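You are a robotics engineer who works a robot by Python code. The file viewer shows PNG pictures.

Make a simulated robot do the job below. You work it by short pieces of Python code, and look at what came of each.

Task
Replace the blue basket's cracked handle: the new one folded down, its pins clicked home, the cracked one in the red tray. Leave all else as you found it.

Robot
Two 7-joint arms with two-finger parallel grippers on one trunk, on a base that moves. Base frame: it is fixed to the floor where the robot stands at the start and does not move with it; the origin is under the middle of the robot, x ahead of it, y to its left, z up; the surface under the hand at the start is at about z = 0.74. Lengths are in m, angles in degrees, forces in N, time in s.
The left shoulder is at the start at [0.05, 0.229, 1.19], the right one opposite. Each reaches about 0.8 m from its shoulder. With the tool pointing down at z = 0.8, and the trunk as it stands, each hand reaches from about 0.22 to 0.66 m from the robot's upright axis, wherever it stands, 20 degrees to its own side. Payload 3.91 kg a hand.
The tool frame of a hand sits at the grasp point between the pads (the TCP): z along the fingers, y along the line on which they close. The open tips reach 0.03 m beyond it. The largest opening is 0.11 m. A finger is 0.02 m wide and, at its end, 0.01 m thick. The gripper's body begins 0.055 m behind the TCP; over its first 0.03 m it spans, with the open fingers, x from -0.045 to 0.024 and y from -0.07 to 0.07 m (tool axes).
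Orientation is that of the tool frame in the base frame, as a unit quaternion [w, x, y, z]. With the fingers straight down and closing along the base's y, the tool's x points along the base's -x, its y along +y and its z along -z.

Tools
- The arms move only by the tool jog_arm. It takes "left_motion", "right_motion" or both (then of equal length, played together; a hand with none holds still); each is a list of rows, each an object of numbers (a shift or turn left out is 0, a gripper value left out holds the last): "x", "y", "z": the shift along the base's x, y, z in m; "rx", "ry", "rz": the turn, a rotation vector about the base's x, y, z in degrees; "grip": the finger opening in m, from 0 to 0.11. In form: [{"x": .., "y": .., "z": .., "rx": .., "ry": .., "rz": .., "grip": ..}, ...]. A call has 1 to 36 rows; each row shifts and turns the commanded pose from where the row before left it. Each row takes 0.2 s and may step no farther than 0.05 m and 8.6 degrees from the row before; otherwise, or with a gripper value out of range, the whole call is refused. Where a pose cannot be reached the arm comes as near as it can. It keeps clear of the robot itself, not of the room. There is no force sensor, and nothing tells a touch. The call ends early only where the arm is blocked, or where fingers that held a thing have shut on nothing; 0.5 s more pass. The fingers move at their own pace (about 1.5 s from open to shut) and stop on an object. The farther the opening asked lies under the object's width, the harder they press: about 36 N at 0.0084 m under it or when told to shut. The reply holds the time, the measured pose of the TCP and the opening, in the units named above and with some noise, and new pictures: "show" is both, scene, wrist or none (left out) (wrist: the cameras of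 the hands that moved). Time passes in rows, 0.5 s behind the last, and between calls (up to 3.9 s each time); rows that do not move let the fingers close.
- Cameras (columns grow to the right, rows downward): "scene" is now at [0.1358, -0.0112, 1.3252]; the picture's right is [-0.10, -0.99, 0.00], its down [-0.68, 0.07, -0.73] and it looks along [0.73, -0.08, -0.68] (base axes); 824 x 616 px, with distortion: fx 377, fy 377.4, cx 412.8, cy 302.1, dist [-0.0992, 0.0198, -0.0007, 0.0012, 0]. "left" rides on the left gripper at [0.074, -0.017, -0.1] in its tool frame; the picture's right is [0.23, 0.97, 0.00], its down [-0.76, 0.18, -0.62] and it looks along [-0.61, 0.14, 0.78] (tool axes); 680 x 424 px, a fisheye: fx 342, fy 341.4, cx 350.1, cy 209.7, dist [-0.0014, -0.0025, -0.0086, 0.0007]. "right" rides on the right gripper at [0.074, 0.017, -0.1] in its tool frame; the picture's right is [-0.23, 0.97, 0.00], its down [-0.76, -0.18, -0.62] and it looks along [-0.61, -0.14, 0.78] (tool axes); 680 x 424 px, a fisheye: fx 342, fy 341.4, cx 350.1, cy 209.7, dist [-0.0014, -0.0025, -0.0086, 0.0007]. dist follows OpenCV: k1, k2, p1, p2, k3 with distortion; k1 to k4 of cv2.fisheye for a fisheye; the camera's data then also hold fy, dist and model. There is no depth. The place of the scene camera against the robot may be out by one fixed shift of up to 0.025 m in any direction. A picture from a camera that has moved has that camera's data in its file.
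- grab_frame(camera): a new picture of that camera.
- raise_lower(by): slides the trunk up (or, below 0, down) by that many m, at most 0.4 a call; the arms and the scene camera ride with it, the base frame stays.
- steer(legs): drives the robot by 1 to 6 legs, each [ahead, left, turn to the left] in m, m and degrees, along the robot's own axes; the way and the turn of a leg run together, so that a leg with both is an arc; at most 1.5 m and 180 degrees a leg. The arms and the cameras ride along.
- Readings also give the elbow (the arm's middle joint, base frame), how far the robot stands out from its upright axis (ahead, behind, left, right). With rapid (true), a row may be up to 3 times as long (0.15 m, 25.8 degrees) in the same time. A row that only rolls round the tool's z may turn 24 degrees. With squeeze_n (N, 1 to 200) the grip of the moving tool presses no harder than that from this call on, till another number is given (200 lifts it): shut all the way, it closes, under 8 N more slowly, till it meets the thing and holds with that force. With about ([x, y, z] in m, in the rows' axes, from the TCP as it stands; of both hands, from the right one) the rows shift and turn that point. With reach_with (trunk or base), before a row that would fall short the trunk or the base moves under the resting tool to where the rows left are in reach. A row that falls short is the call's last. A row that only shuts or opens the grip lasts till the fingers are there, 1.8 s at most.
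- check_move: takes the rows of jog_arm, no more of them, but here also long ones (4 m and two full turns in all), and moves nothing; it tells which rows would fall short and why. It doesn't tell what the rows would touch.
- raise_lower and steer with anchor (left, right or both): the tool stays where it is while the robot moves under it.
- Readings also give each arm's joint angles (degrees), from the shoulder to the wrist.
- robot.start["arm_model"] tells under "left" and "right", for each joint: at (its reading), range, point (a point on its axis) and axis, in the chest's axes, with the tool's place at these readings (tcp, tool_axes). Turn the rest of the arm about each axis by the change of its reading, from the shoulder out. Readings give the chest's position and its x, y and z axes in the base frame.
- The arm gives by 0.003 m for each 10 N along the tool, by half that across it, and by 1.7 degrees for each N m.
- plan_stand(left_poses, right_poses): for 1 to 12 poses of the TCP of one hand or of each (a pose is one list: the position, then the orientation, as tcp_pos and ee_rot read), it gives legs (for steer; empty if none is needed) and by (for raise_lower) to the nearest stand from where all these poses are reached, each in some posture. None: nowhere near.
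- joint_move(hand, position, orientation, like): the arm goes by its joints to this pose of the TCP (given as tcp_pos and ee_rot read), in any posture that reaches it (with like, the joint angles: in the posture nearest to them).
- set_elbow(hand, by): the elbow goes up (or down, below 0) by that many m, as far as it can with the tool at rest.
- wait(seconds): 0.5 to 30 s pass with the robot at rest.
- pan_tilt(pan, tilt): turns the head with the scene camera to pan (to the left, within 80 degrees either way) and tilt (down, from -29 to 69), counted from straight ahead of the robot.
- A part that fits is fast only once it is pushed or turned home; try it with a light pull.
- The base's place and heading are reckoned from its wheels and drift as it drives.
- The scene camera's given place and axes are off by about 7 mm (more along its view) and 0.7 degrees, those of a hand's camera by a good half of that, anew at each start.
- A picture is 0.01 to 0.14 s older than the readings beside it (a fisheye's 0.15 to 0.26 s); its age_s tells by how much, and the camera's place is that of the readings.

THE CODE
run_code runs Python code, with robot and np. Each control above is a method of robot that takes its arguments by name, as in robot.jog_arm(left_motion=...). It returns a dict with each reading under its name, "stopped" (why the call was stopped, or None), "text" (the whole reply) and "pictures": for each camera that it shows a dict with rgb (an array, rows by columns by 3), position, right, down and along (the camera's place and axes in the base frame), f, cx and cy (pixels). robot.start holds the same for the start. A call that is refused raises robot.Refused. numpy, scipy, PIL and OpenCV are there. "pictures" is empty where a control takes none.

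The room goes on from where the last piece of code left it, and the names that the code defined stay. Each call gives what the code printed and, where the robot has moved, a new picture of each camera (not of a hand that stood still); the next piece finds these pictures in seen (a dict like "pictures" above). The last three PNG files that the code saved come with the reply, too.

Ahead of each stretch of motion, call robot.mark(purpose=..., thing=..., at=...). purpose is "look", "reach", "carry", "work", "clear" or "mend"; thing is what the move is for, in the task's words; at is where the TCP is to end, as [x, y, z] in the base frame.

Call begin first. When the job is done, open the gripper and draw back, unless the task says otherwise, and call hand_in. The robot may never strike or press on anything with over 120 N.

Request:
begin()

```text
The code runs in /workdir/runs/start0.
time: 0.0
left_tcp_pos: [0.5215, 0.1707, 1.1405]
left_ee_rot: [0.0, 0.0, 1.0, 0.0]
left_gripper_width: 0.1102
left_joint angles: [112.6, 31.8, -99.4, 79.4, -71.7, 96.2, -133.0]
left_elbow: [0.3048, 0.3732, 1.2905]
right_tcp_pos: [0.5182, -0.205, 1.1024]
right_ee_rot: [0.0, 0.0, 1.0, -0.001]
right_gripper_width: 0.11
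right_joint angles: [90.4, 36.8, -71.6, 84.0, -91.7, 108.5, -133.0]
right_elbow: [0.3093, -0.3989, 1.2013]
trunk travel left (down, up): [-0.41, 0.093]
robot x, y, heading: [-0.0052, -0.0033, -0.0]
stands out: [0.569, 0.295, 0.443, 0.47]
chest position: [0.0008, 0.0001, 1.1899]
chest axes: [[1.0, 0.0, 0.0], [0.0, 1.0, 0.0], [0.0, 0.0, 1.0]]
head pan, tilt: [-6.0, 43.0]
at 0 s; pictures: scene, right, left
```

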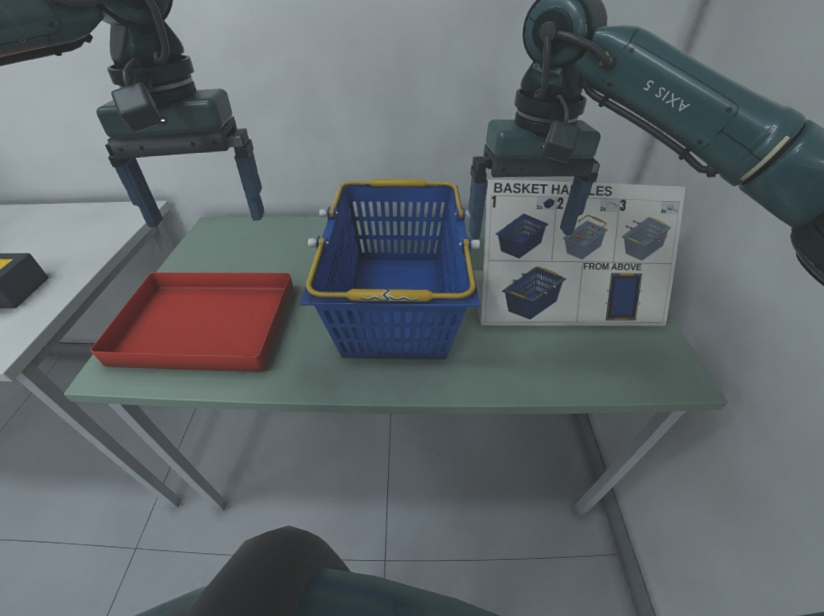

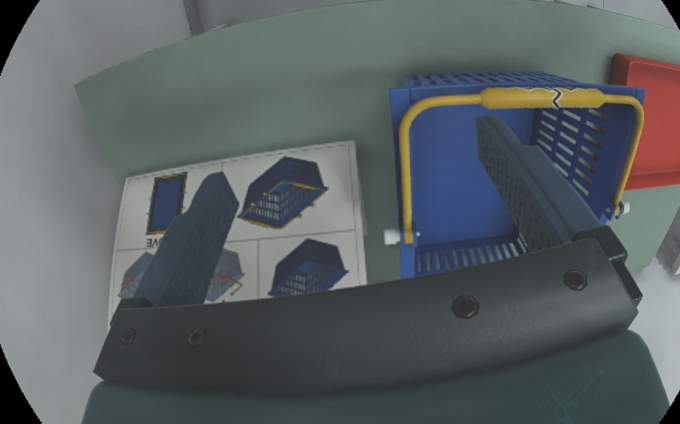

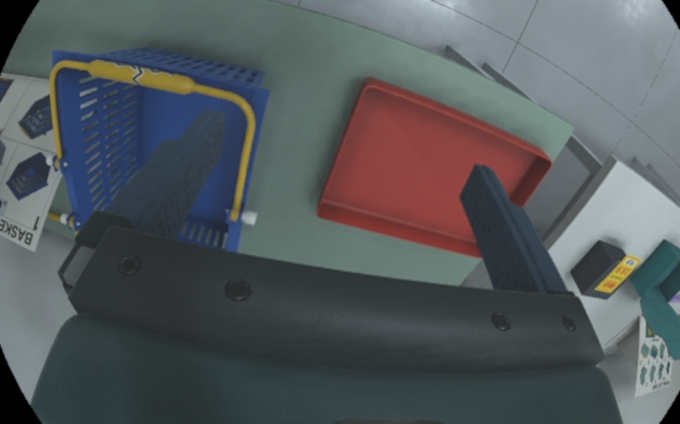

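```python
from PIL import Image
import cv2
s=robot.start
print(s.keys())
print(s['arm_model'])
P=s['pictures']
for k,v in P.items():
    print(k,{a:b for a,b in v.items() if a!='rgb'})
def crop(p,box,sc,name):
    im=Image.fromarray(p['rgb'] if isinstance(p,dict) else p).crop(box)
    im=im.resize((int(im.width*sc),int(im.height*sc)),Image.LANCZOS); im.save(name)
crop(P['scene'],(470,165,700,335),5,'a.png')
crop(P['scene'],(290,165,495,370),5,'b.png')
crop(P['right'],(100,130,380,320),4,'c.png')
```

```text
dict_keys(['stopped', 'text', 'time', 'left_tcp_pos', 'left_ee_rot', 'left_gripper_width', 'left_joint angles', 'left_elbow', 'right_tcp_pos', 'right_ee_rot', 'right_gripper_width', 'right_joint angles', 'right_elbow', 'trunk travel left (down, up)', 'robot x, y, heading', 'stands out', 'chest position', 'chest axes', 'head pan, tilt', 'pictures', 'arm_model'])
{'left': {'at': [112.57, 31.81, -99.41, 79.38, -71.74, 96.18, -132.97], 'range': [[-66.0, 170.0], [-23.0, 147.0], [-147.0, 147.0], [2.0, 144.0], [-164.0, 164.0], [-115.0, 115.0], [-172.0, 172.0]], 'point': [[0.05, 0.1646, 0.0], [0.05, 0.229, 0.0], [0.123, 0.278, 0.0303], [0.3041, 0.3756, 0.1021], [0.3827, 0.3193, 0.1186], [0.521, 0.171, 0.1406], [0.521, 0.171, 0.0856]], 'axis': [[0.0, -1.0, 0.0], [-0.3837, 0.0, 0.9234], [-0.7847, -0.5271, -0.3261], [0.299, 0.139, -0.9441], [-0.6782, 0.7269, -0.1078], [0.7312, 0.6822, 0.0], [-0.0002, 0.0001, 1.0]], 'slides': [False, False, False, False, False, False, False], 'tcp': [0.5211, 0.171, -0.0494], 'tool_axes': [[-1.0, -0.0009, -0.0002], [-0.0009, 1.0, -0.0001], [0.0002, -0.0001, -1.0]]}, 'right': {'at': [90.4, 36.77, -71.64, 83.98, -91.69, 108.51, -133.02], 'range': [[-66.0, 170.0], [-23.0, 147.0], [-147.0, 147.0], [2.0, 144.0], [-164.0, 164.0], [-115.0, 115.0], [-172.0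, 172.0]], 'point': [[0.05, -0.1646, 0.0], [0.05, -0.229, 0.0], [0.1245, -0.2847, 0.0005], [0.3096, -0.3994, 0.0081], [0.3865, -0.3463, 0.038], [0.5184, -0.2049, 0.1029], [0.5184, -0.2048, 0.0479]], 'axis': [[0.0, -1.0, 0.0], [0.0069, 0.0, -1.0], [0.801, -0.5986, 0.0056], [-0.1951, -0.2523, 0.9478], [0.6468, 0.6933, 0.3177], [-0.7312, 0.6822, -0.0001], [0.0003, 0.0001, -1.0]], 'slides': [False, False, False, False, False, False, False], 'tcp': [0.5185, -0.2048, -0.0871], 'tool_axes': [[-1.0, 0.0, -0.0003], [0.0, 1.0, 0.0001], [0.0003, 0.0001, -1.0]]}}
scene {'position': array([ 0.1358, -0.0112,  1.3252]), 'right': array([-0.1046, -0.9945,  0.    ]), 'down': array([-0.6784,  0.0714, -0.7312]), 'along': array([ 0.7272, -0.0765, -0.6821]), 'f': 377.0, 'cx': 412.8, 'cy': 302.1, 'fy': 377.4, 'dist': array([-0.0992,  0.0198, -0.0007,  0.0012,  0.    ]), 'model': 'radial', 'age_s': 0.088}
right {'position': array([ 0.4438, -0.1885,  1.203 ]), 'right': array([2.27e-01, 9.74e-01, 6.00e-04]), 'down': array([ 0.7614, -0.1778,  0.6235]), 'along': array([ 0.6073, -0.1411, -0.7818]), 'f': 342.0, 'cx': 350.1, 'cy': 209.7, 'fy': 341.4, 'dist': array([-0.0014, -0.0025, -0.0086,  0.0007]), 'model': 'fisheye', 'age_s': 0.218}
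left {'position': array([0.4467, 0.1529, 1.2421]), 'right': array([-0.2304,  0.9731, -0.0015]), 'down': array([0.7603, 0.181 , 0.6237]), 'along': array([ 0.6072,  0.1425, -0.7817]), 'f': 342.0, 'cx': 350.1, 'cy': 209.7, 'fy': 341.4, 'dist': array([-0.0014, -0.0025, -0.0086,  0.0007]), 'model': 'fisheye', 'age_s': 0.184}
at 0 s; pictures: a.png, b.png, c.png
```

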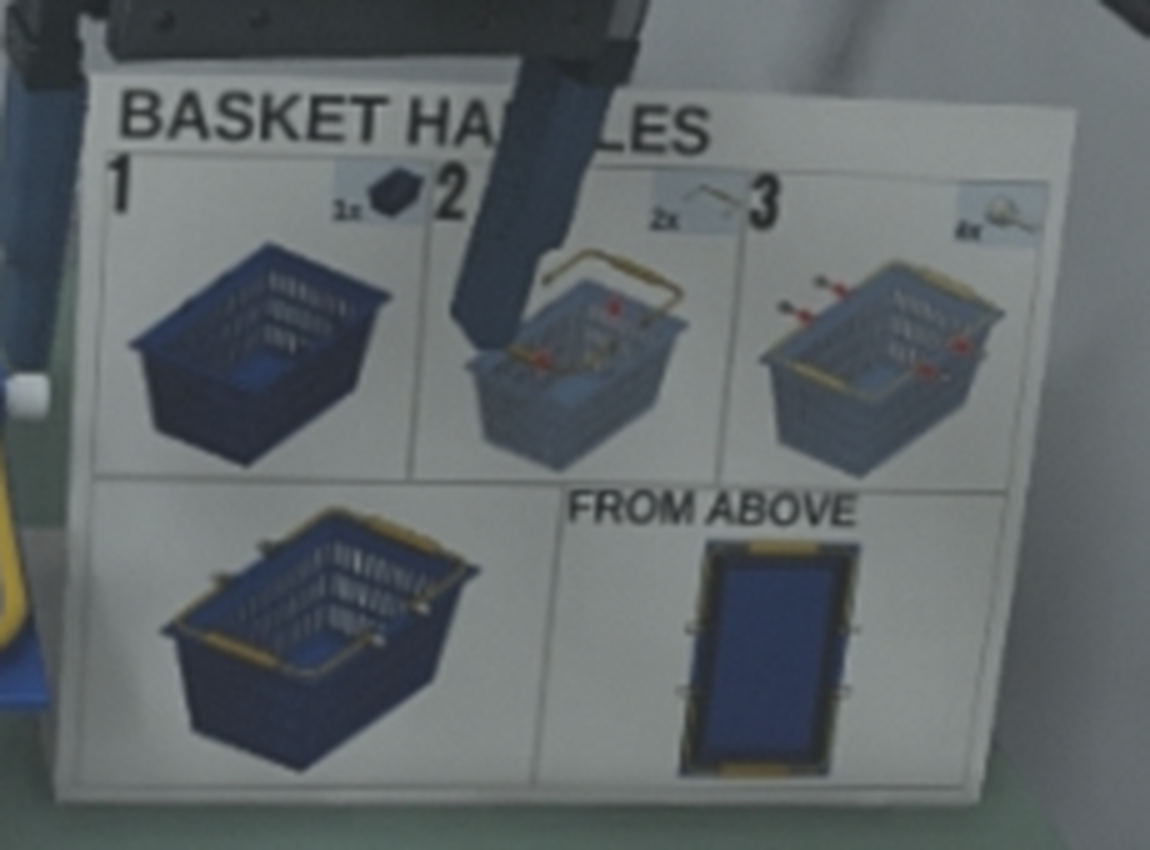

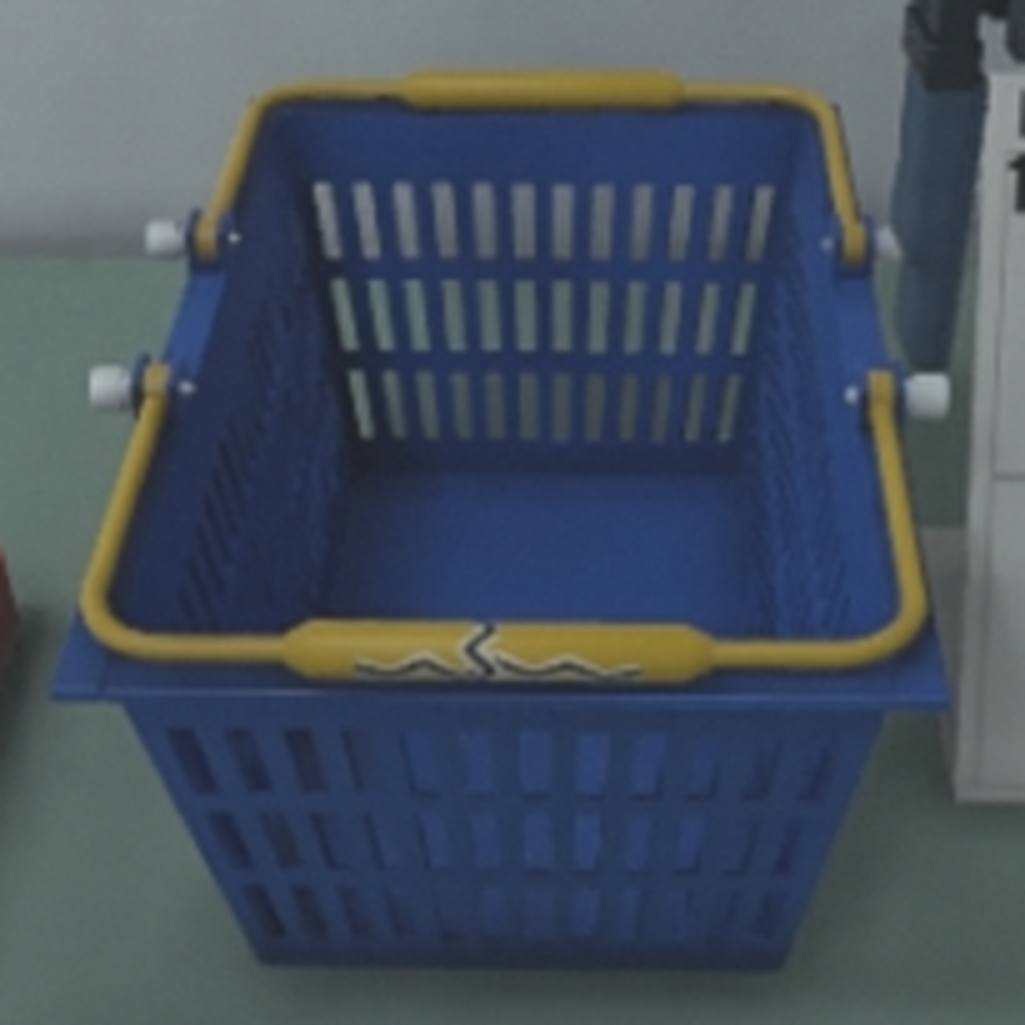

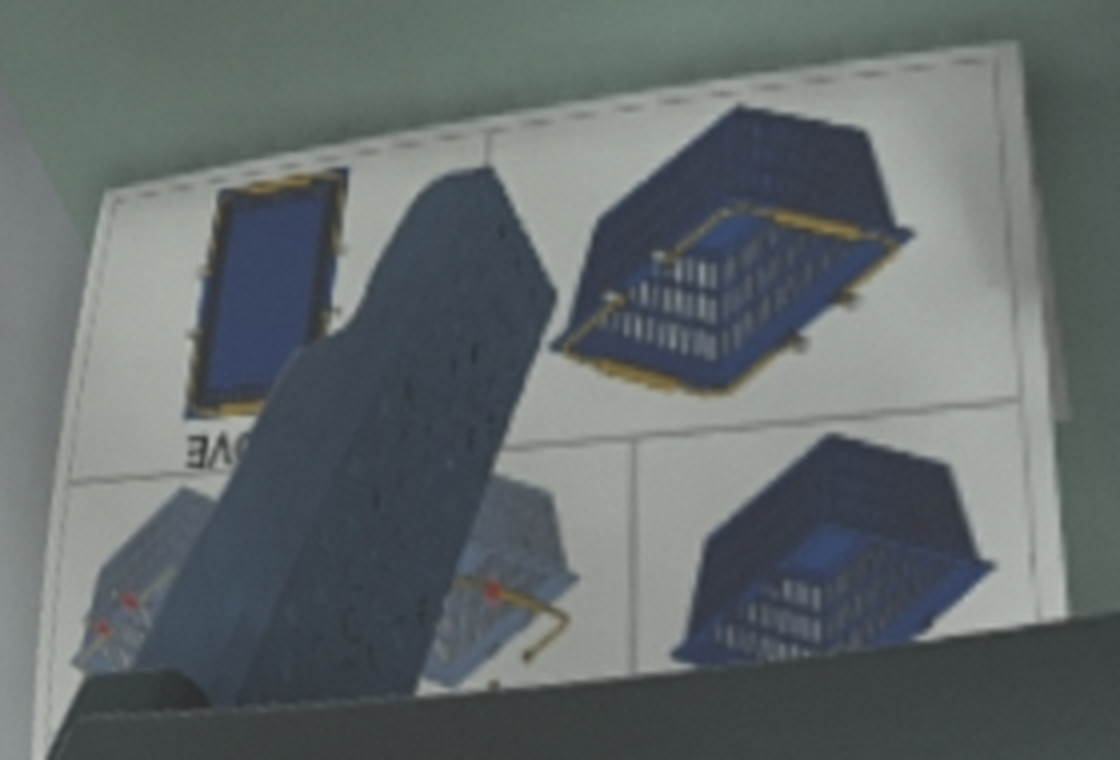

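```python
crop(P['left'],(0,30,280,270),4,'a.png')
crop(P['left'],(520,140,680,424),4,'b.png')
crop(P['right'],(370,60,660,290),4,'c.png')
```

```text
at 0 s; pictures: a.png, b.png, c.png
```

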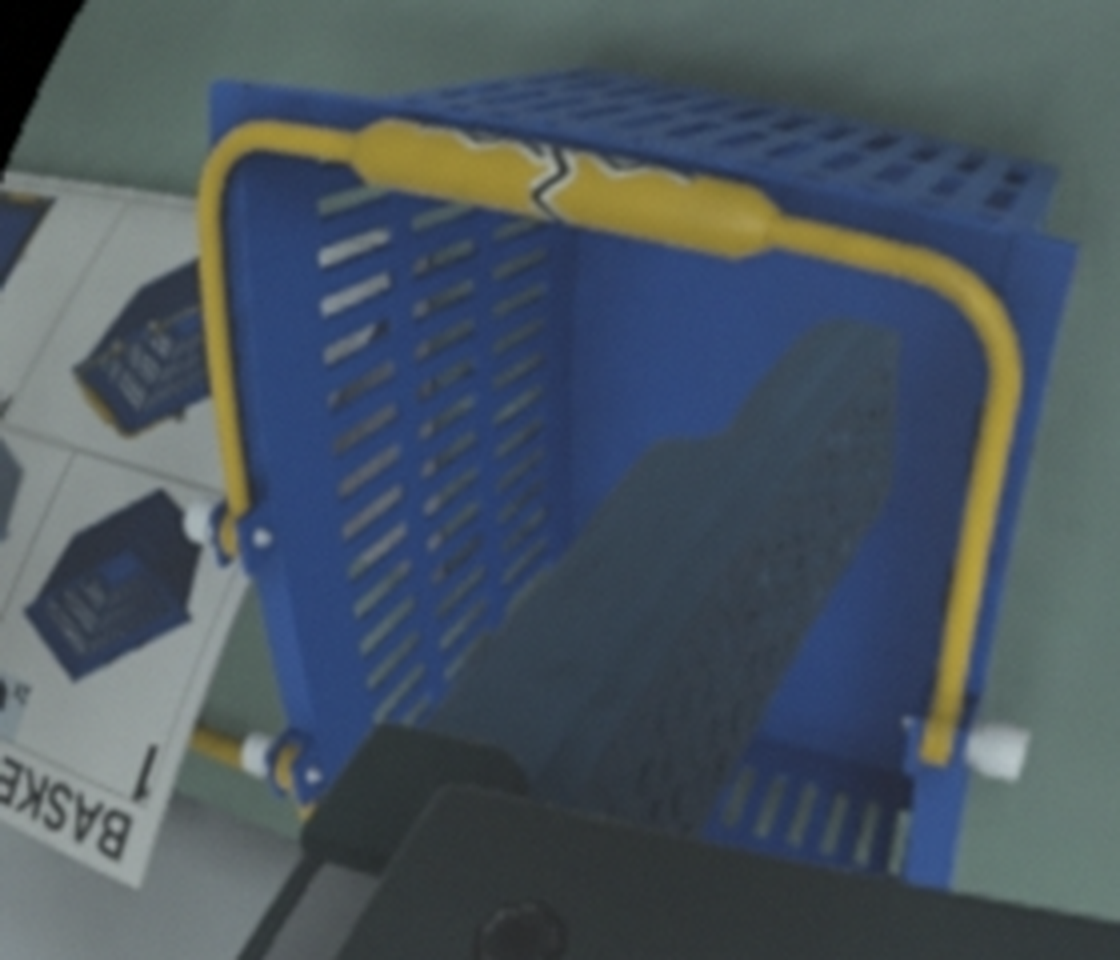

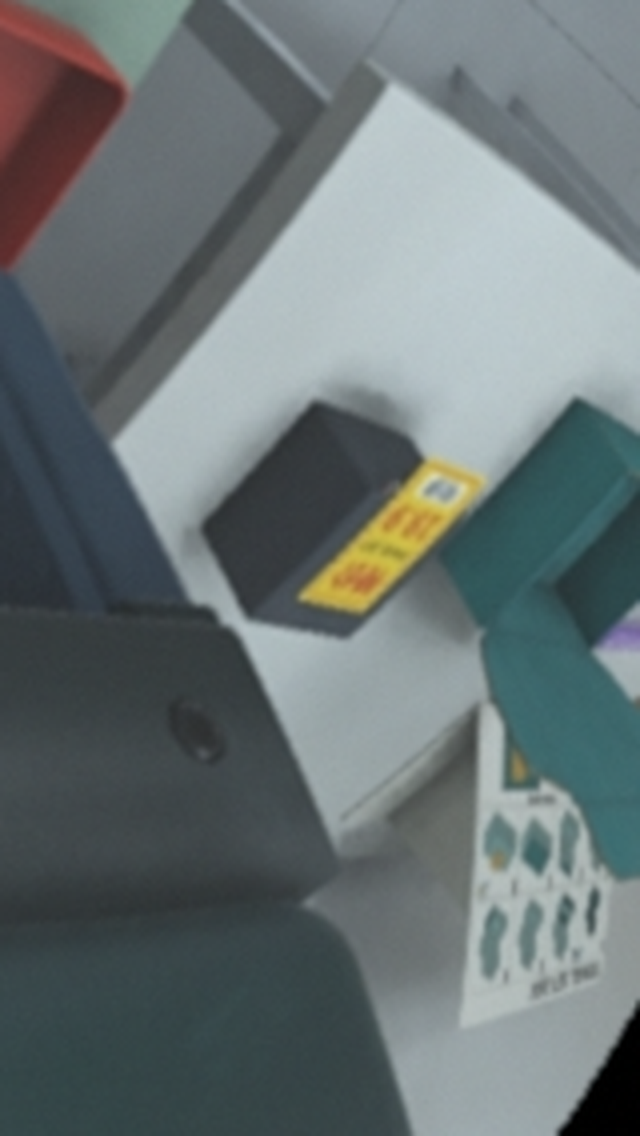

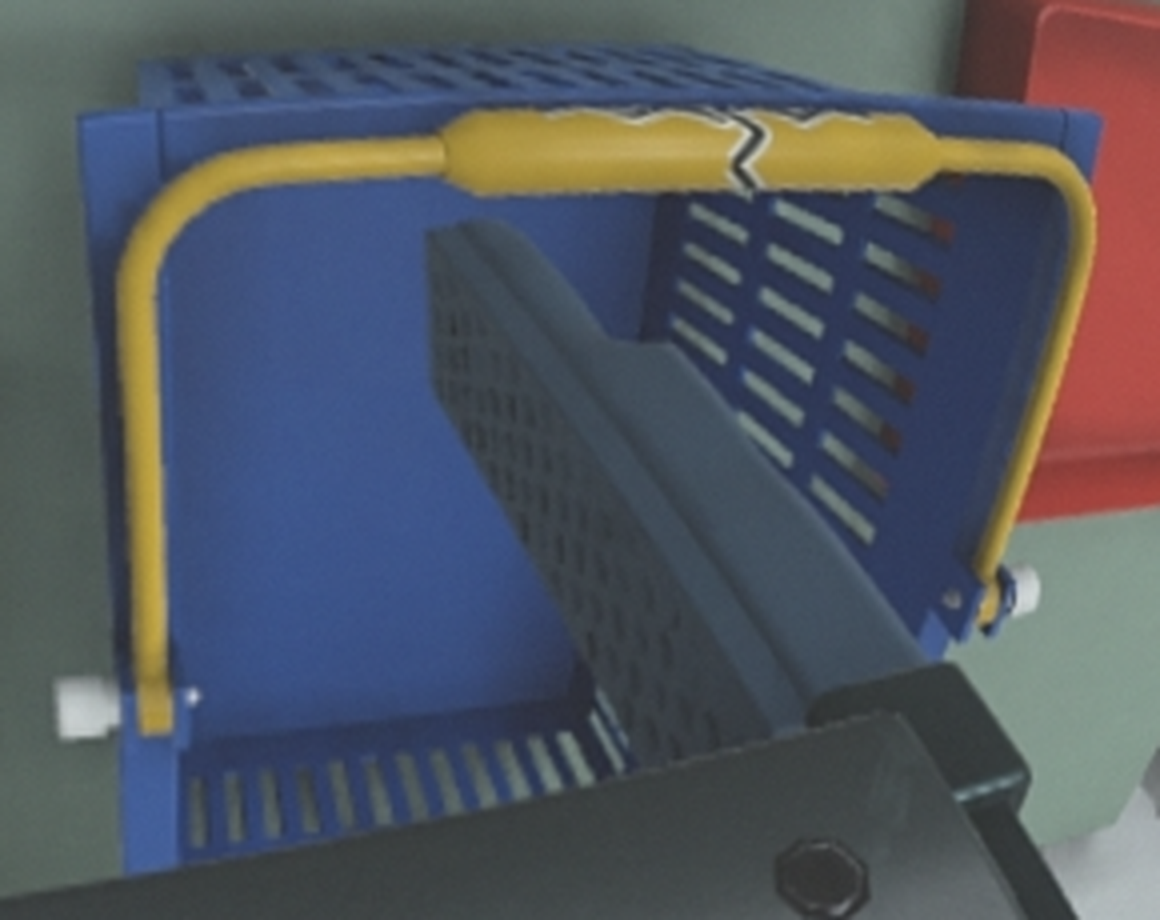

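```python
from scipy.spatial.transform import Rotation as Rot
np.set_printoptions(precision=4,suppress=True,linewidth=150)
def Kof(p): return np.array([[p['f'],0,p['cx']],[0,p['fy'],p['cy']],[0,0,1.]])
def Rof(p): return np.stack([p['right'],p['down'],p['along']],1)
def ray(p,uv):
    pt=np.array(uv,float).reshape(-1,1,2)
    if p['model']=='fisheye':
        x=(pt[0,0,0]-p['cx'])/p['f']; y=(pt[0,0,1]-p['cy'])/p['fy']
        td=np.hypot(x,y); th=td; k=p['dist']
        for _ in range(30):
            th=td/(1+k[0]*th**2+k[1]*th**4+k[2]*th**6+k[3]*th**8)
        d=np.array([np.sin(th)*x/max(td,1e-9),np.sin(th)*y/max(td,1e-9),np.cos(th)])
    else:
        n=cv2.undistortPointsIter(pt,Kof(p),np.array(p['dist']),None,None,(3,100,1e-9))[0,0]
        d=np.array([n[0],n[1],1.])
    d=Rof(p)@d
    return np.array(p['position']),d/np.linalg.norm(d)
def proj(p,X):
    X=np.atleast_2d(np.array(X,float))
    c=(X-p['position'])@Rof(p)
    if p['model']=='fisheye':
        r=np.hypot(c[:,0],c[:,1]); th=np.arctan2(r,c[:,2]); k=p['dist']
        td=th*(1+k[0]*th**2+k[1]*th**4+k[2]*th**6+k[3]*th**8)
        o=np.stack([p['cx']+p['f']*td*c[:,0]/np.maximum(r,1e-12),p['cy']+p['fy']*td*c[:,1]/np.maximum(r,1e-12)],1)
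    else:
        o=cv2.projectPoints(c,np.zeros(3),np.zeros(3),Kof(p),np.array(p['dist']))[0][:,0]
    return o if len(o)>1 else o[0]
def onz(p,uv,z):
    o,d=ray(p,uv); return o+d*(z-o[2])/d[2]
def tri(*obs):
    A=np.zeros((3,3));b=np.zeros(3);rs=[]
    for p,uv in obs:
        o,d=ray(p,uv); M=np.eye(3)-np.outer(d,d);A+=M;b+=M@o;rs.append((o,M))
    X=np.linalg.solve(A,b)
    return X,np.array([np.linalg.norm(M@(X-o)) for o,M in rs])
S,L,R=P['scene'],P['left'],P['right']
def sc(x,y): return (290+x/5-.5,165+y/5-.5)
def lc(x,y): return (x/4-.5,30+y/4-.5)
def rc(x,y): return (370+x/4-.5,60+y/4-.5)
print('pinL head',tri((S,sc(110,388)),(L,lc(998,752)),(R,rc(1022,592))))
print('pinR head',tri((S,sc(928,396)),(L,lc(202,522)),(R,rc(85,708))))
print('pinL tip',tri((S,sc(188,387)),(L,lc(908,722)),(R,rc(951,598))))
print('pinR tip',tri((S,sc(852,394)),(L,lc(263,537)),(R,rc(194,696))))
print('crack',tri((S,sc(472,648)),(L,lc(540,190)),(R,rc(740,160))))
print('rim near R',tri((S,sc(950,703)),(L,lc(213,82)),(R,rc(78,117))))
print('rim near L',tri((S,sc(53,693)),(L,lc(1077,243)),(R,rc(1102,118))))
print('far pinR tip',tri((S,sc(828,243)),(L,lc(313,776))))
print('tray corner',tri((S,(262,358)),(L,(367,80)),(R,(628,58))))
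for n,uv in dict(tFL=(66,394),tFR=(727,403),tBL=(201,216),shL=(481,325),shR=(666,325),bL=(342,358),bR=(447,359)).items(): print(n,onz(S,uv,0.74))
print('sheet bl',tri((S,(481,325)),(R,(354,141))))
print('sheet br',tri((S,(666,325)),(R,(126,177))))
print('sheet tl',tri((S,(487,179)),(L,lc(140,888))))
print('table FR',tri((S,(727,403)),(R,(75,86))))
print('table FL',tri((S,(66,394)),(L,(574,126))))
print('yellow',onz(L,lc(195,738),0.745),onz(L,lc(240,752),0.745))
```

```text
pinL head (array([0.7149, 0.1013, 0.9472]), array([0.0093, 0.006 , 0.0042]))
pinR head (array([ 0.6836, -0.1934,  0.9479]), array([0.0133, 0.0055, 0.0086]))
pinL tip (array([0.7132, 0.0728, 0.9448]), array([0.0101, 0.006 , 0.0051]))
pinR tip (array([ 0.6883, -0.1659,  0.9456]), array([0.012 , 0.005 , 0.0079]))
crack (array([ 0.5598, -0.0266,  0.9509]), array([0.0146, 0.0089, 0.0079]))
rim near R (array([ 0.5373, -0.1685,  0.9341]), array([0.0132, 0.0053, 0.009 ]))
rim near L (array([0.5645, 0.1064, 0.9348]), array([0.0097, 0.0058, 0.0053]))
far pinR tip (array([ 0.7737, -0.1619,  0.9601]), array([0.0046, 0.0046]))
tray corner (array([0.5762, 0.2079, 0.7947]), array([0.0083, 0.0039, 0.0054]))
tFL [0.5699 0.6198 0.74  ]
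tFR [ 0.4228 -0.6315  0.74  ]
tBL [1.2267 0.5492 0.74  ]
shL [ 0.6729 -0.2146  0.74  ]
shR [ 0.6262 -0.6288  0.74  ]
bL [0.6135 0.0792 0.74  ]
bR [ 0.5899 -0.1265  0.74  ]
sheet bl (array([ 0.6958, -0.2322,  0.709 ]), array([0.0086, 0.0086]))
sheet br (array([ 0.6248, -0.6363,  0.7494]), array([0.012, 0.012]))
sheet tl (array([ 0.7921, -0.2219,  1.019 ]), array([0.0041, 0.0041]))
table FR (array([ 0.4308, -0.6588,  0.7329]), array([0.0135, 0.0135]))
table FL (array([0.5425, 0.5736, 0.7756]), array([0.0056, 0.0056]))
yellow [ 1.0312 -0.5273  0.745 ] [ 1.0318 -0.4809  0.745 ]
at 0 s; pictures: none, as the robot has not moved
```

```python
def avg(cam,n=6):
    ims=[]
    for i in range(n):
        r=robot.grab_frame(camera=cam); p=r['pictures'][cam]; ims.append(p)
    q=dict(ims[-1]); q['rgb']=np.clip(np.mean([p['rgb'].astype(float) for p in ims],0)+.5,0,255).astype(np.uint8)
    for k in ['position','right','down','along']: q[k]=np.mean([p[k] for p in ims],0)
    q['read']={k:v for k,v in r.items() if k!='pictures'}
    return q
S0,L0,R0=avg('scene'),avg('left'),avg('right')
print(S0['read']); print(L0['position'],R0['position'])
crop(L0,(20,170,110,260),11,'a.png')
crop(S0,(420,190,520,310),9,'b.png')
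crop(S0,(0,180,420,616),2.5,'c.png')
```

```text
{'stopped': None, 'text': 'taken', 'taken': ''}
[0.4467 0.1529 1.2421] [ 0.4438 -0.1885  1.203 ]
at 0 s; pictures: a.png, b.png, c.png
```

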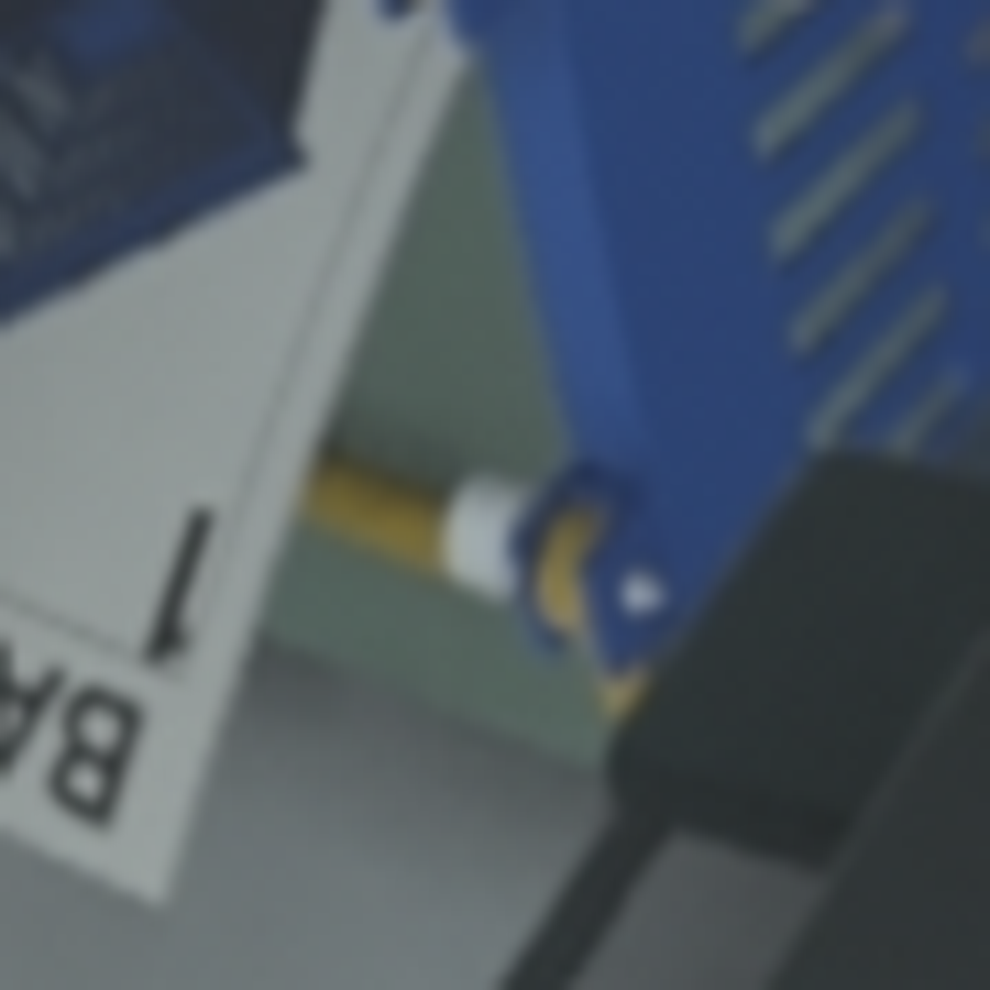

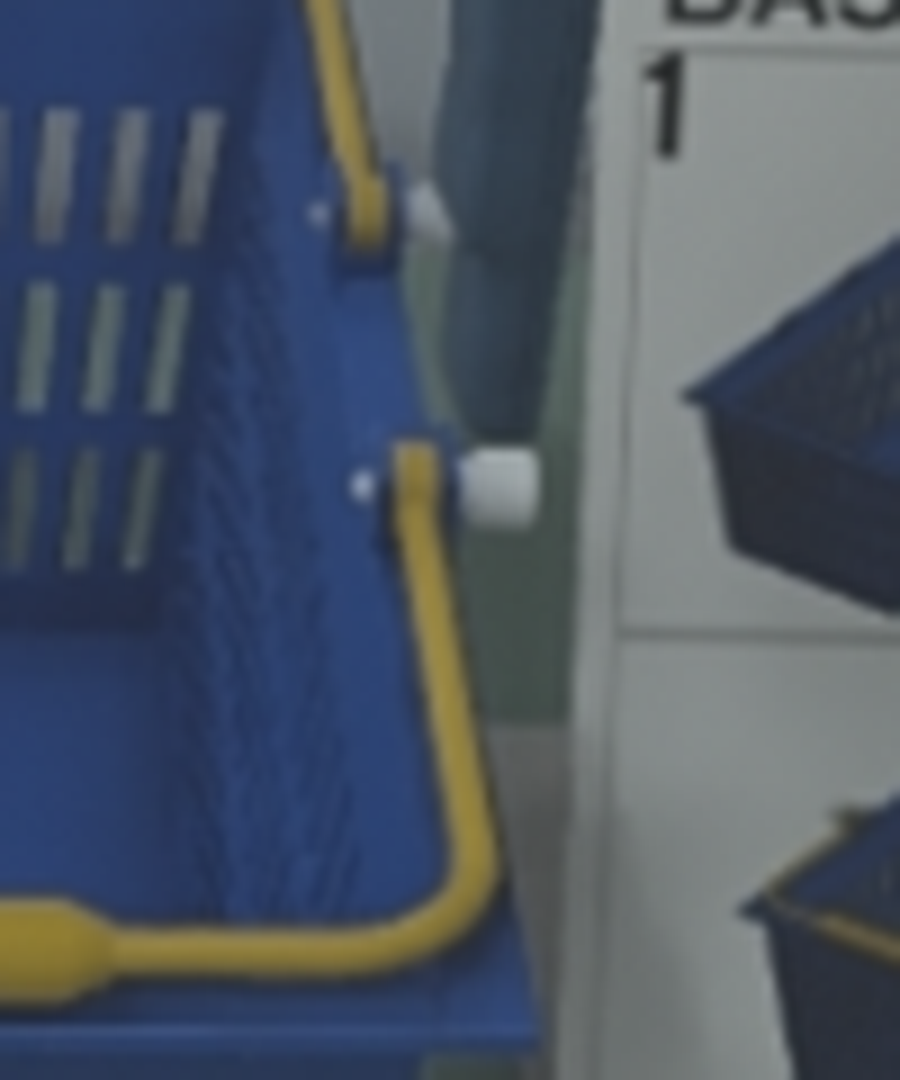

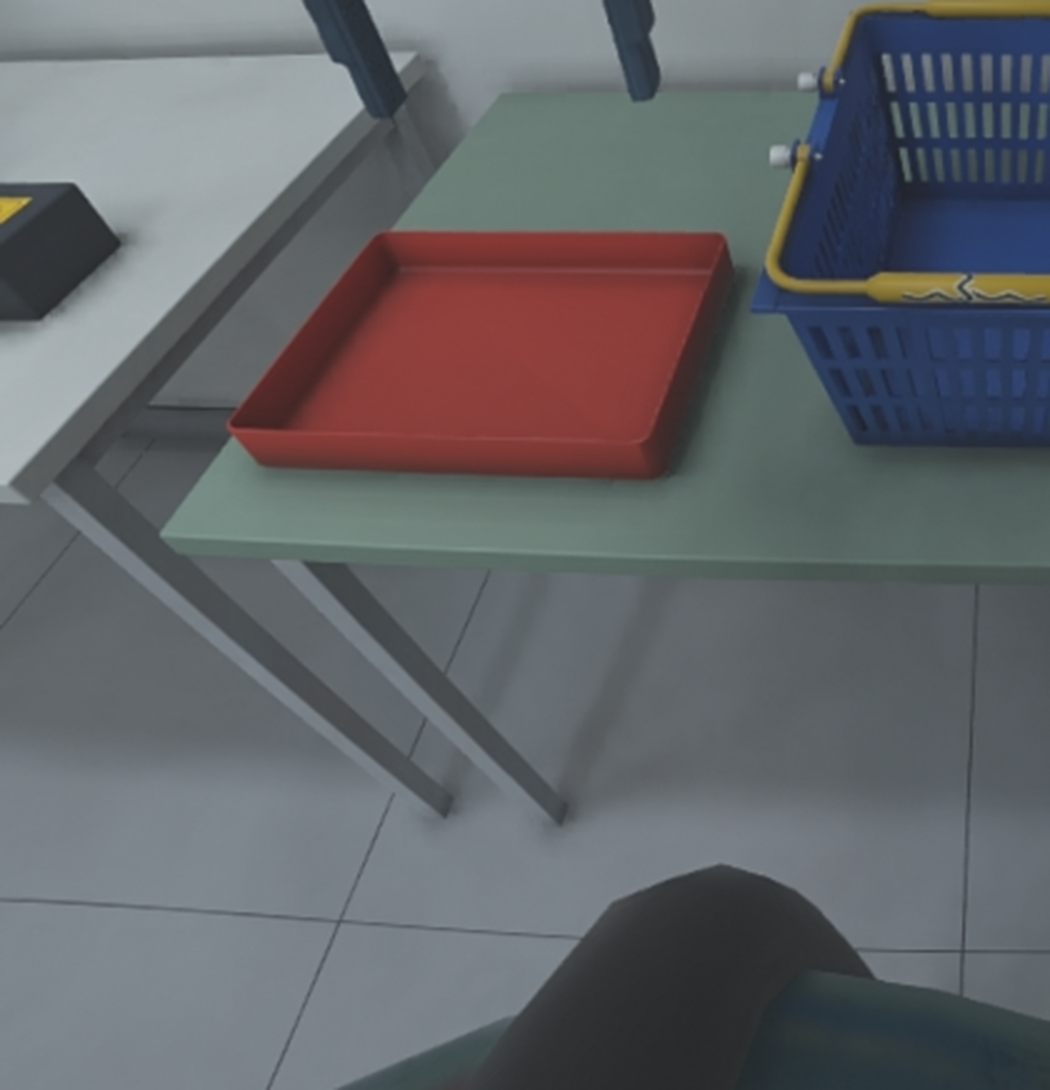

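```python
from PIL import ImageDraw
def tiles(items,name,h=12,sc=12,cols=4,gain=1.5):
    # items: (pic,(u,v),label); the crosshair marks the given pixel
    n=len(items); W=(2*h+1)*sc
    out=Image.new('RGB',(cols*W,((n+cols-1)//cols)*W))
    for i,(p,uv,lab) in enumerate(items):
        M=np.array([[1/sc,0,uv[0]-(W/2-.5)/sc],[0,1/sc,uv[1]-(W/2-.5)/sc]])
        t=cv2.warpAffine(p['rgb'],M,(W,W),flags=cv2.INTER_CUBIC|cv2.WARP_INVERSE_MAP)
        t=Image.fromarray(np.clip(t*gain,0,255).astype(np.uint8)); d=ImageDraw.Draw(t); c=W/2
        for a,b in [(-30,-6),(6,30)]:
            d.line([(c+a,c),(c+b,c)],fill=(255,0,255)); d.line([(c,c+a),(c,c+b)],fill=(255,0,255))
        d.text((3,3),f'{lab} {uv[0]:.1f},{uv[1]:.1f}',fill=(255,255,0)); d.rectangle([0,0,W-1,W-1],outline=(0,0,0))
        out.paste(t,((i%cols)*W,(i//cols)*W))
    out.save(name)
pts={
'pLh':dict(S=sc(110,388),L=lc(998,752)),
'pRh':dict(S=sc(928,396),R=rc(85,708)),
'pLt':dict(S=sc(188,387),L=lc(908,722),R=rc(951,598)),
'pRt':dict(S=sc(852,394),L=lc(263,537),R=rc(194,696)),
'rimR':dict(S=sc(950,703),L=lc(213,82),R=rc(78,117)),
'rimL':dict(S=sc(53,693),L=lc(1077,243),R=rc(1102,118)),
'fRt':dict(S=sc(828,243),L=lc(313,776)),
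'shBL':dict(S=(481,325),R=(354,141)),
'shBR':dict(S=(666,325),R=(126,177)),
'shTL':dict(S=(487,179),L=(34.5,251.8)),
'tFR':dict(S=(727,403),R=(75,86)),
'tFL':dict(S=(64,394),L=(574,126)),
'trFL':dict(S=(91,350),L=(552,162)),
'trBR':dict(S=(290,273),L=(318,215)),
}
pic0=dict(S=S0,L=L0,R=R0)
for c,nm in zip('SLR',['a.png','b.png','c.png']):
    tiles([(pic0[c],v[c],k) for k,v in pts.items() if c in v],nm,h=10,sc=12)
```

```text
at 0 s; pictures: a.png, b.png, c.png
```

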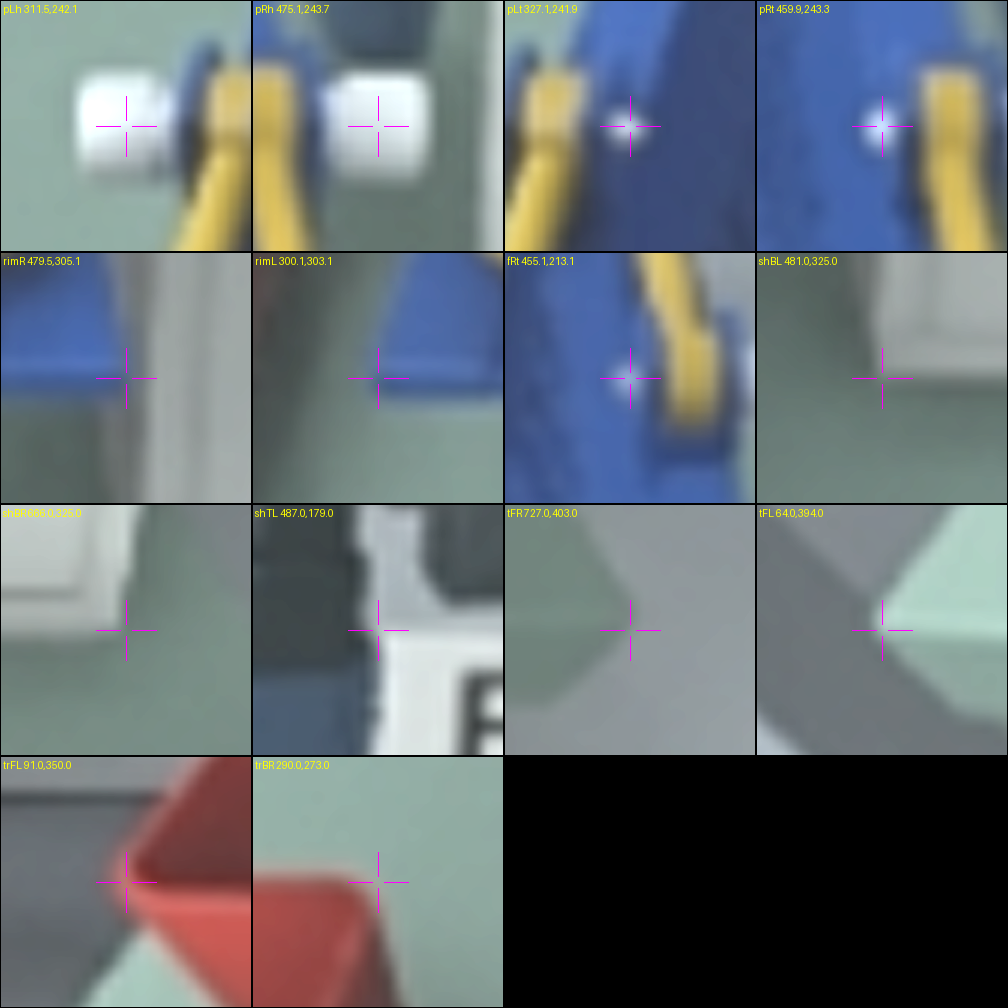

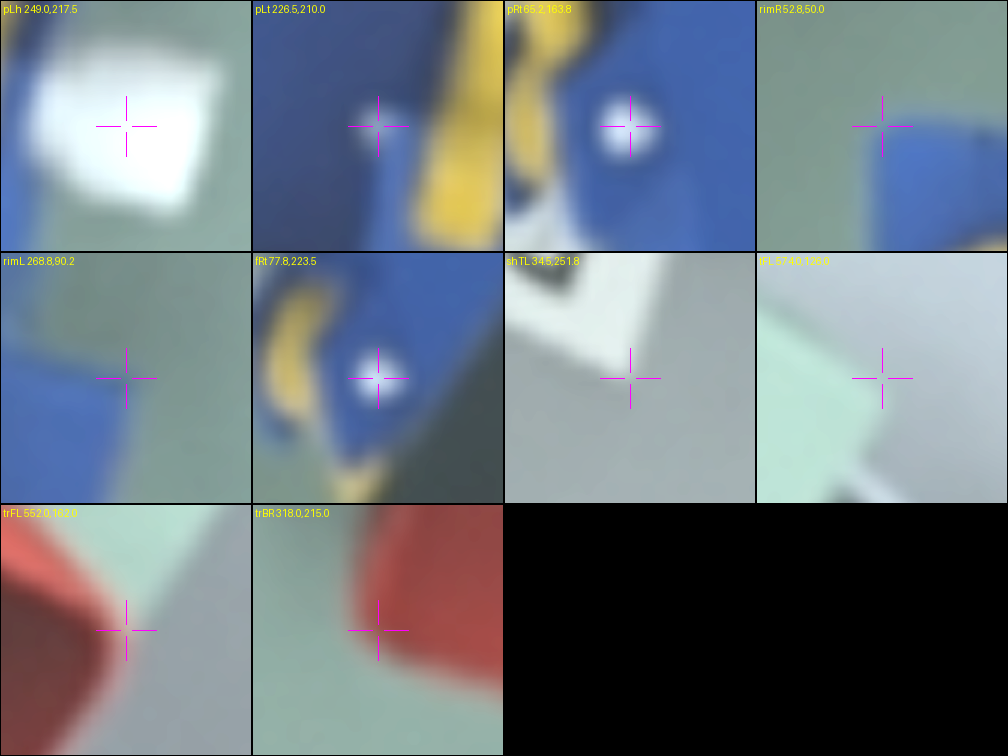

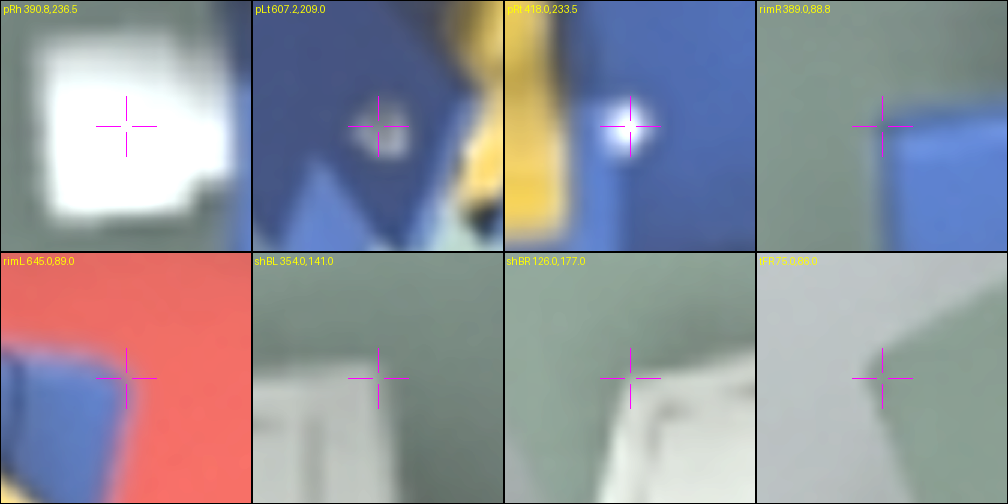

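```python
from scipy.optimize import least_squares
pts['pLh']['S']=(311,242.2);pts['pRh']['S']=(475.6,243.7);pts['pRh']['R']=(390,236.7);pts['pLh']['L']=(249.6,217.5)
pts['rimR']['S']=(479.7,304.1);pts['rimL']['S']=(299.4,302.8);pts['rimR']['L']=(51.8,49.3);pts['rimL']['L']=(269.8,90.3);pts['rimR']['R']=(389.5,89.5);pts['rimL']['R']=(646,88.3)
pts['shBL']['S']=(480.3,324.8);pts['shBR']['S']=(665.3,325.3);pts['shBL']['R']=(354.3,139.8);pts['shBR']['R']=(125.5,176.6)
pts['tFR']['S']=(727.5,402);pts['tFR']['R']=(73.5,85);pts['tFL']['S']=(63,394);pts['tFL']['L']=(575.5,127)
pts['trFL']['L']=(552,163);pts['trBR']['S']=(289,273.5);pts['trBR']['L']=(316.8,216)
def corr(p,c):
    q=dict(p); Rm=Rof(p); U,_,Vt=np.linalg.svd(Rm); Rm=U@Vt
    q['position']=p['position']+Rm@c[:3]; R2=Rm@Rot.from_rotvec(c[3:]).as_matrix()
    q['right'],q['down'],q['along']=R2.T; return q
names=list(pts)
X0=np.array([tri(*[(pic0[c],uv) for c,uv in pts[k].items()])[0] for k in names])
sig=dict(S=np.r_[[.016]*3,[np.radians(.5)]*3],L=np.r_[[.003]*3,[np.radians(.3)]*3],R=np.r_[[.003]*3,[np.radians(.3)]*3])
def res(x):
    cs=dict(zip('SLR',x[:18].reshape(3,6))); X=x[18:].reshape(-1,3); r=[]
    pc={c:corr(pic0[c],cs[c]) for c in 'SLR'}
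    for k,Xk in zip(names,X):
        for c,uv in pts[k].items(): r+=list((proj(pc[c],Xk)-uv)/0.6)
    for c in 'SLR': r+=list(cs[c]/sig[c])
    D=dict(zip(names,X))
    for a,b in [('pLh','pRh'),('pLt','pRt'),('pLt','pLh'),('fRt','pRt'),('rimL','rimR'),('tFR','tFL'),('shBL','shBR'),('trFL','trBR')]: r.append((D[a][2]-D[b][2])/.0005)
    return np.array(r)
o=least_squares(res,np.r_[np.zeros(18),X0.ravel()],x_scale=.01)
print(o.cost); C=dict(zip('SLR',o.x[:18].reshape(3,6)))
for c in C: print(c,C[c][:3],np.degrees(C[c][3:]),Rof(pic0[c])@C[c][:3])
D=dict(zip(names,o.x[18:].reshape(-1,3)))
for k in D: print(k,D[k])
print(np.round(res(o.x),1))
Sc,Lc,Rc=[corr(pic0[c],C[c]) for c in 'SLR']
zt=D['tFR'][2]
print('yellow',onz(Lc,(48.5,214),zt+.01),onz(Lc,(60,217.5),zt+.01),'back edge',onz(Lc,(44,228),zt),onz(Lc,(74,240),zt),onz(Sc,(200,217),zt))
print('legs',onz(Sc,(224,508),0),onz(Sc,(580,514),0),'wall',onz(Sc,(590,415),0),onz(Sc,(632,612),0))
print('stand foot back',onz(Sc,(478,270),zt),'sheet TR',onz(Sc,(686,186),D['shTL'][2]))
```

```text
5.107203894696303
S [ 0.0167  0.0022 -0.0091] [ 0.2881  0.2302 -0.7823] [-0.0098 -0.0157  0.0046]
L [-0.0003  0.0005  0.0007] [-0.0307 -0.0641  0.0242] [ 0.0009 -0.0001 -0.0002]
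R [ 0.0005 -0.0005 -0.0005] [0.1305 0.0278 0.0963] [-0.0006  0.0007  0.0001]
pLh [0.7158 0.0958 0.946 ]
pRh [ 0.686  -0.2019  0.9459]
pLt [0.7118 0.0669 0.9459]
pRt [ 0.6888 -0.1729  0.9459]
rimR [ 0.5362 -0.1762  0.9357]
rimL [0.5633 0.1015 0.9356]
fRt [ 0.798  -0.1847  0.9459]
shBL [ 0.6659 -0.2327  0.7513]
shBR [ 0.6237 -0.6497  0.7514]
shTL [ 0.8171 -0.2475  1.0092]
tFR [ 0.4252 -0.6643  0.7463]
tFL [0.5519 0.5961 0.7464]
trFL [0.6163 0.5427 0.7967]
trBR [0.8201 0.1818 0.7967]
[ 0.9 -0.6  0.7 -0.3 -0.1 -0.5 -0.1 -0.2  0.2  0.6 -0.1  0.4  0.2 -0.1 -0.5 -0.1 -0.2 -0.1 -0.2  0.1  0.2  0.5  0.1 -0.   0.1  0.2 -0.7  0.2 -0.5
  0.   0.1  0.  -0.1 -0.1 -0.1 -0.1  0.  -0.4  0.  -0.2 -0.   0.4  0.   0.3 -0.   0.1 -0.1  0.1  0.1 -0.4 -0.  -0.3  0.   0.4 -0.1  0.3 -0.1 -0.
 -0.1 -0.   0.3 -0.3  0.3 -0.2  1.   0.1 -0.6  0.6  0.5 -1.6 -0.1  0.2  0.2 -0.1 -0.2  0.1  0.2 -0.2 -0.2  0.4  0.1  0.3  0.   0.1 -0.  -0.  -0.1
 -0.1 -0.1  0. ]
yellow [ 1.0188 -0.5122  0.7563] [ 1.0191 -0.4657  0.7563] back edge [ 1.0953 -0.5769  0.7463] [ 1.1058 -0.4543  0.7463] [1.1999 0.5291 0.7463]
legs [0.595  0.5492 0.    ] [ 0.4681 -0.6403 -0.    ] wall [ 0.8271 -0.8328  0.    ] [ 0.1814 -0.6885  0.    ]
stand foot back [ 0.859  -0.2726  0.7463] sheet TR [ 0.7793 -0.6716  1.0092]
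at 0 s; pictures: none, as the robot has not moved
```

```python
yaw0=-5.65
Rt=Rot.from_euler('z',yaw0,degrees=True)
def T(u,v,z): return Rt.apply([u,v,z])
def Ti(X): return Rt.inv().apply(X)
DOWN=Rot.from_quat([0,1,0,0])
def q(r): x=r.as_quat(); return [x[3],x[0],x[1],x[2]]
def rq(w): return Rot.from_quat([w[1],w[2],w[3],w[0]])
def ori(yaw=0,pitch=0,roll=0):
    # table frame: yaw about the tool axis, then pitch (tips forward +), then roll (tips to the left +)
    return Rt*Rot.from_euler('x',roll,degrees=True)*Rot.from_euler('y',-pitch,degrees=True)*Rot.from_euler('z',yaw,degrees=True)*DOWN
def pose(p,r): return [float(a) for a in list(p)+q(r)]
for k in D: print(k,Ti(D[k]))
for u in [0.8,0.9,0.95,1.0,1.06,1.12]:
  for pit in [0,20,35]:
    r=robot.plan_stand(right_poses=[pose(T(u,-.386,.78),ori(90,pit))]); print(u,pit,r['text'].replace('\n','; '))
```

```text
pLh [0.7029 0.1658 0.946 ]
pRh [ 0.7026 -0.1334  0.9459]
pLt [0.7018 0.1366 0.9459]
pRt [ 0.7025 -0.1042  0.9459]
rimR [ 0.551  -0.1226  0.9357]
rimL [0.5505 0.1564 0.9356]
fRt [ 0.8123 -0.1053  0.9459]
shBL [ 0.6856 -0.166   0.7513]
shBR [ 0.6847 -0.5852  0.7514]
shTL [ 0.8375 -0.1659  1.0092]
tFR [ 0.4885 -0.6192  0.7463]
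tFL [0.4905 0.6476 0.7464]
trFL [0.5599 0.6007 0.7967]
trBR [0.7982 0.2617 0.7967]
0.8 0 legs: [[0.3, 0.0, 0.0]]; by: -0.1
0.8 20 legs: [[0.225, -0.15, 0.0]]; by: 0.0
0.8 35 legs: [[0.225, -0.075, 0.0]]; by: 0.0
0.9 0 legs: [[0.3, -0.075, 0.0], [0.0, 0.0, 15.0]]; by: -0.2
0.9 20 legs: [[0.3, -0.075, 0.0]]; by: -0.1
0.9 35 legs: [[0.3, 0.0, 0.0]]; by: -0.1
0.95 0 legs: [[0.3, -0.225, 0.0], [0.0, 0.0, 15.0]]; by: -0.2
0.95 20 legs: [[0.3, -0.075, 0.0], [0.0, 0.0, 15.0]]; by: -0.2
0.95 35 legs: [[0.3, -0.075, 0.0]]; by: -0.2
1.0 0 legs: [[0.225, -0.375, 0.0], [0.0, 0.0, 60.0]]; by: -0.2
1.0 20 legs: [[0.3, -0.225, 0.0], [0.0, 0.0, 15.0]]; by: -0.2
1.0 35 legs: [[0.3, -0.075, 0.0], [0.0, 0.0, 15.0]]; by: -0.2
1.06 0 legs: [[0.225, -0.375, 0.0], [0.0, 0.0, 60.0]]; by: -0.2
1.06 20 legs: [[0.225, -0.375, 0.0], [0.0, 0.0, 60.0]]; by: -0.2
1.06 35 legs: [[0.3, -0.225, 0.0], [0.0, 0.0, 15.0]]; by: -0.2
1.12 0 legs: None; by: None
1.12 20 legs: [[0.225, -0.375, 0.0], [0.0, 0.0, 60.0]]; by: -0.2
1.12 35 legs: [[0.225, -0.375, 0.0], [0.0, 0.0, 60.0]]; by: -0.2
at 0 s; pictures: scene
```

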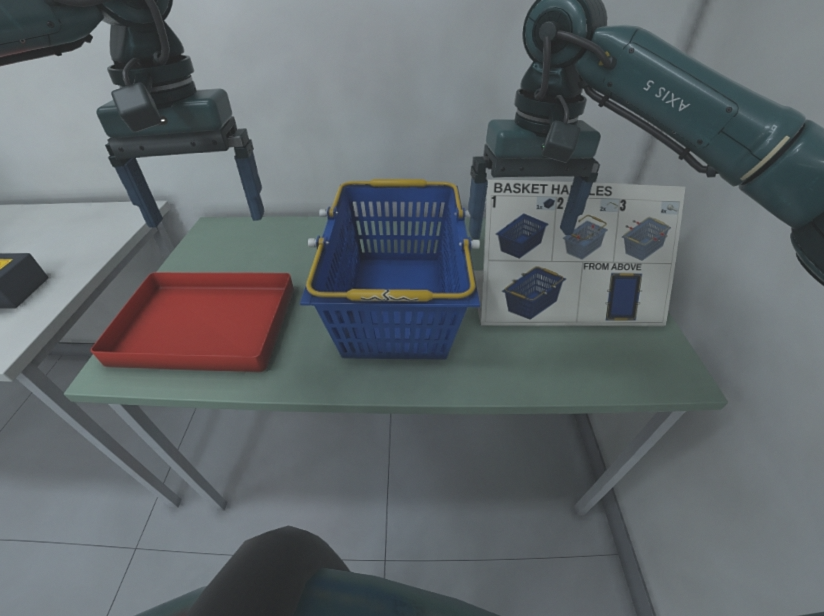

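```python
robot.mark(purpose="look",thing="the table's edge and the blue basket",at=[0.518,-0.205,1.102])
r=robot.pan_tilt(pan=0,tilt=66); print(r['text']); st=r
S1=avg('scene'); print({a:b for a,b in S1.items() if a!='rgb'})
```

```text
time: 1.3
left_tcp_pos: [0.5215, 0.1707, 1.1405]
left_ee_rot: [0.0, 0.001, 1.0, 0.0]
left_gripper_width: 0.1102
left_joint angles: [112.6, 31.8, -99.4, 79.4, -71.7, 96.2, -133.0]
left_elbow: [0.3048, 0.3732, 1.2905]
right_tcp_pos: [0.5182, -0.205, 1.1024]
right_ee_rot: [0.0, 0.0, 1.0, -0.001]
right_gripper_width: 0.11
right_joint angles: [90.4, 36.8, -71.6, 84.0, -91.7, 108.5, -133.0]
right_elbow: [0.3093, -0.3989, 1.2013]
trunk travel left (down, up): [-0.41, 0.093]
robot x, y, heading: [-0.0052, -0.0033, -0.0]
stands out: [0.569, 0.295, 0.443, 0.47]
chest position: [0.0008, 0.0001, 1.1899]
chest axes: [[1.0, 0.0, 0.0], [0.0, 1.0, 0.0], [0.0, 0.0, 1.0]]
head pan, tilt: [-0.1, 66.1]
{'position': array([ 0.1021, -0.0001,  1.2885]), 'right': array([-0.0016, -1.    ,  0.    ]), 'down': array([-0.9141,  0.0014, -0.4055]), 'along': array([ 0.4055, -0.0006, -0.9141]), 'f': 377.0, 'cx': 412.8, 'cy': 302.1, 'fy': 377.4, 'dist': array([-0.0992,  0.0198, -0.0007,  0.0012,  0.    ]), 'model': 'radial', 'age_s': 0.088, 'read': {'stopped': None, 'text': 'taken', 'taken': ''}}
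at 1 s; pictures: scene
```

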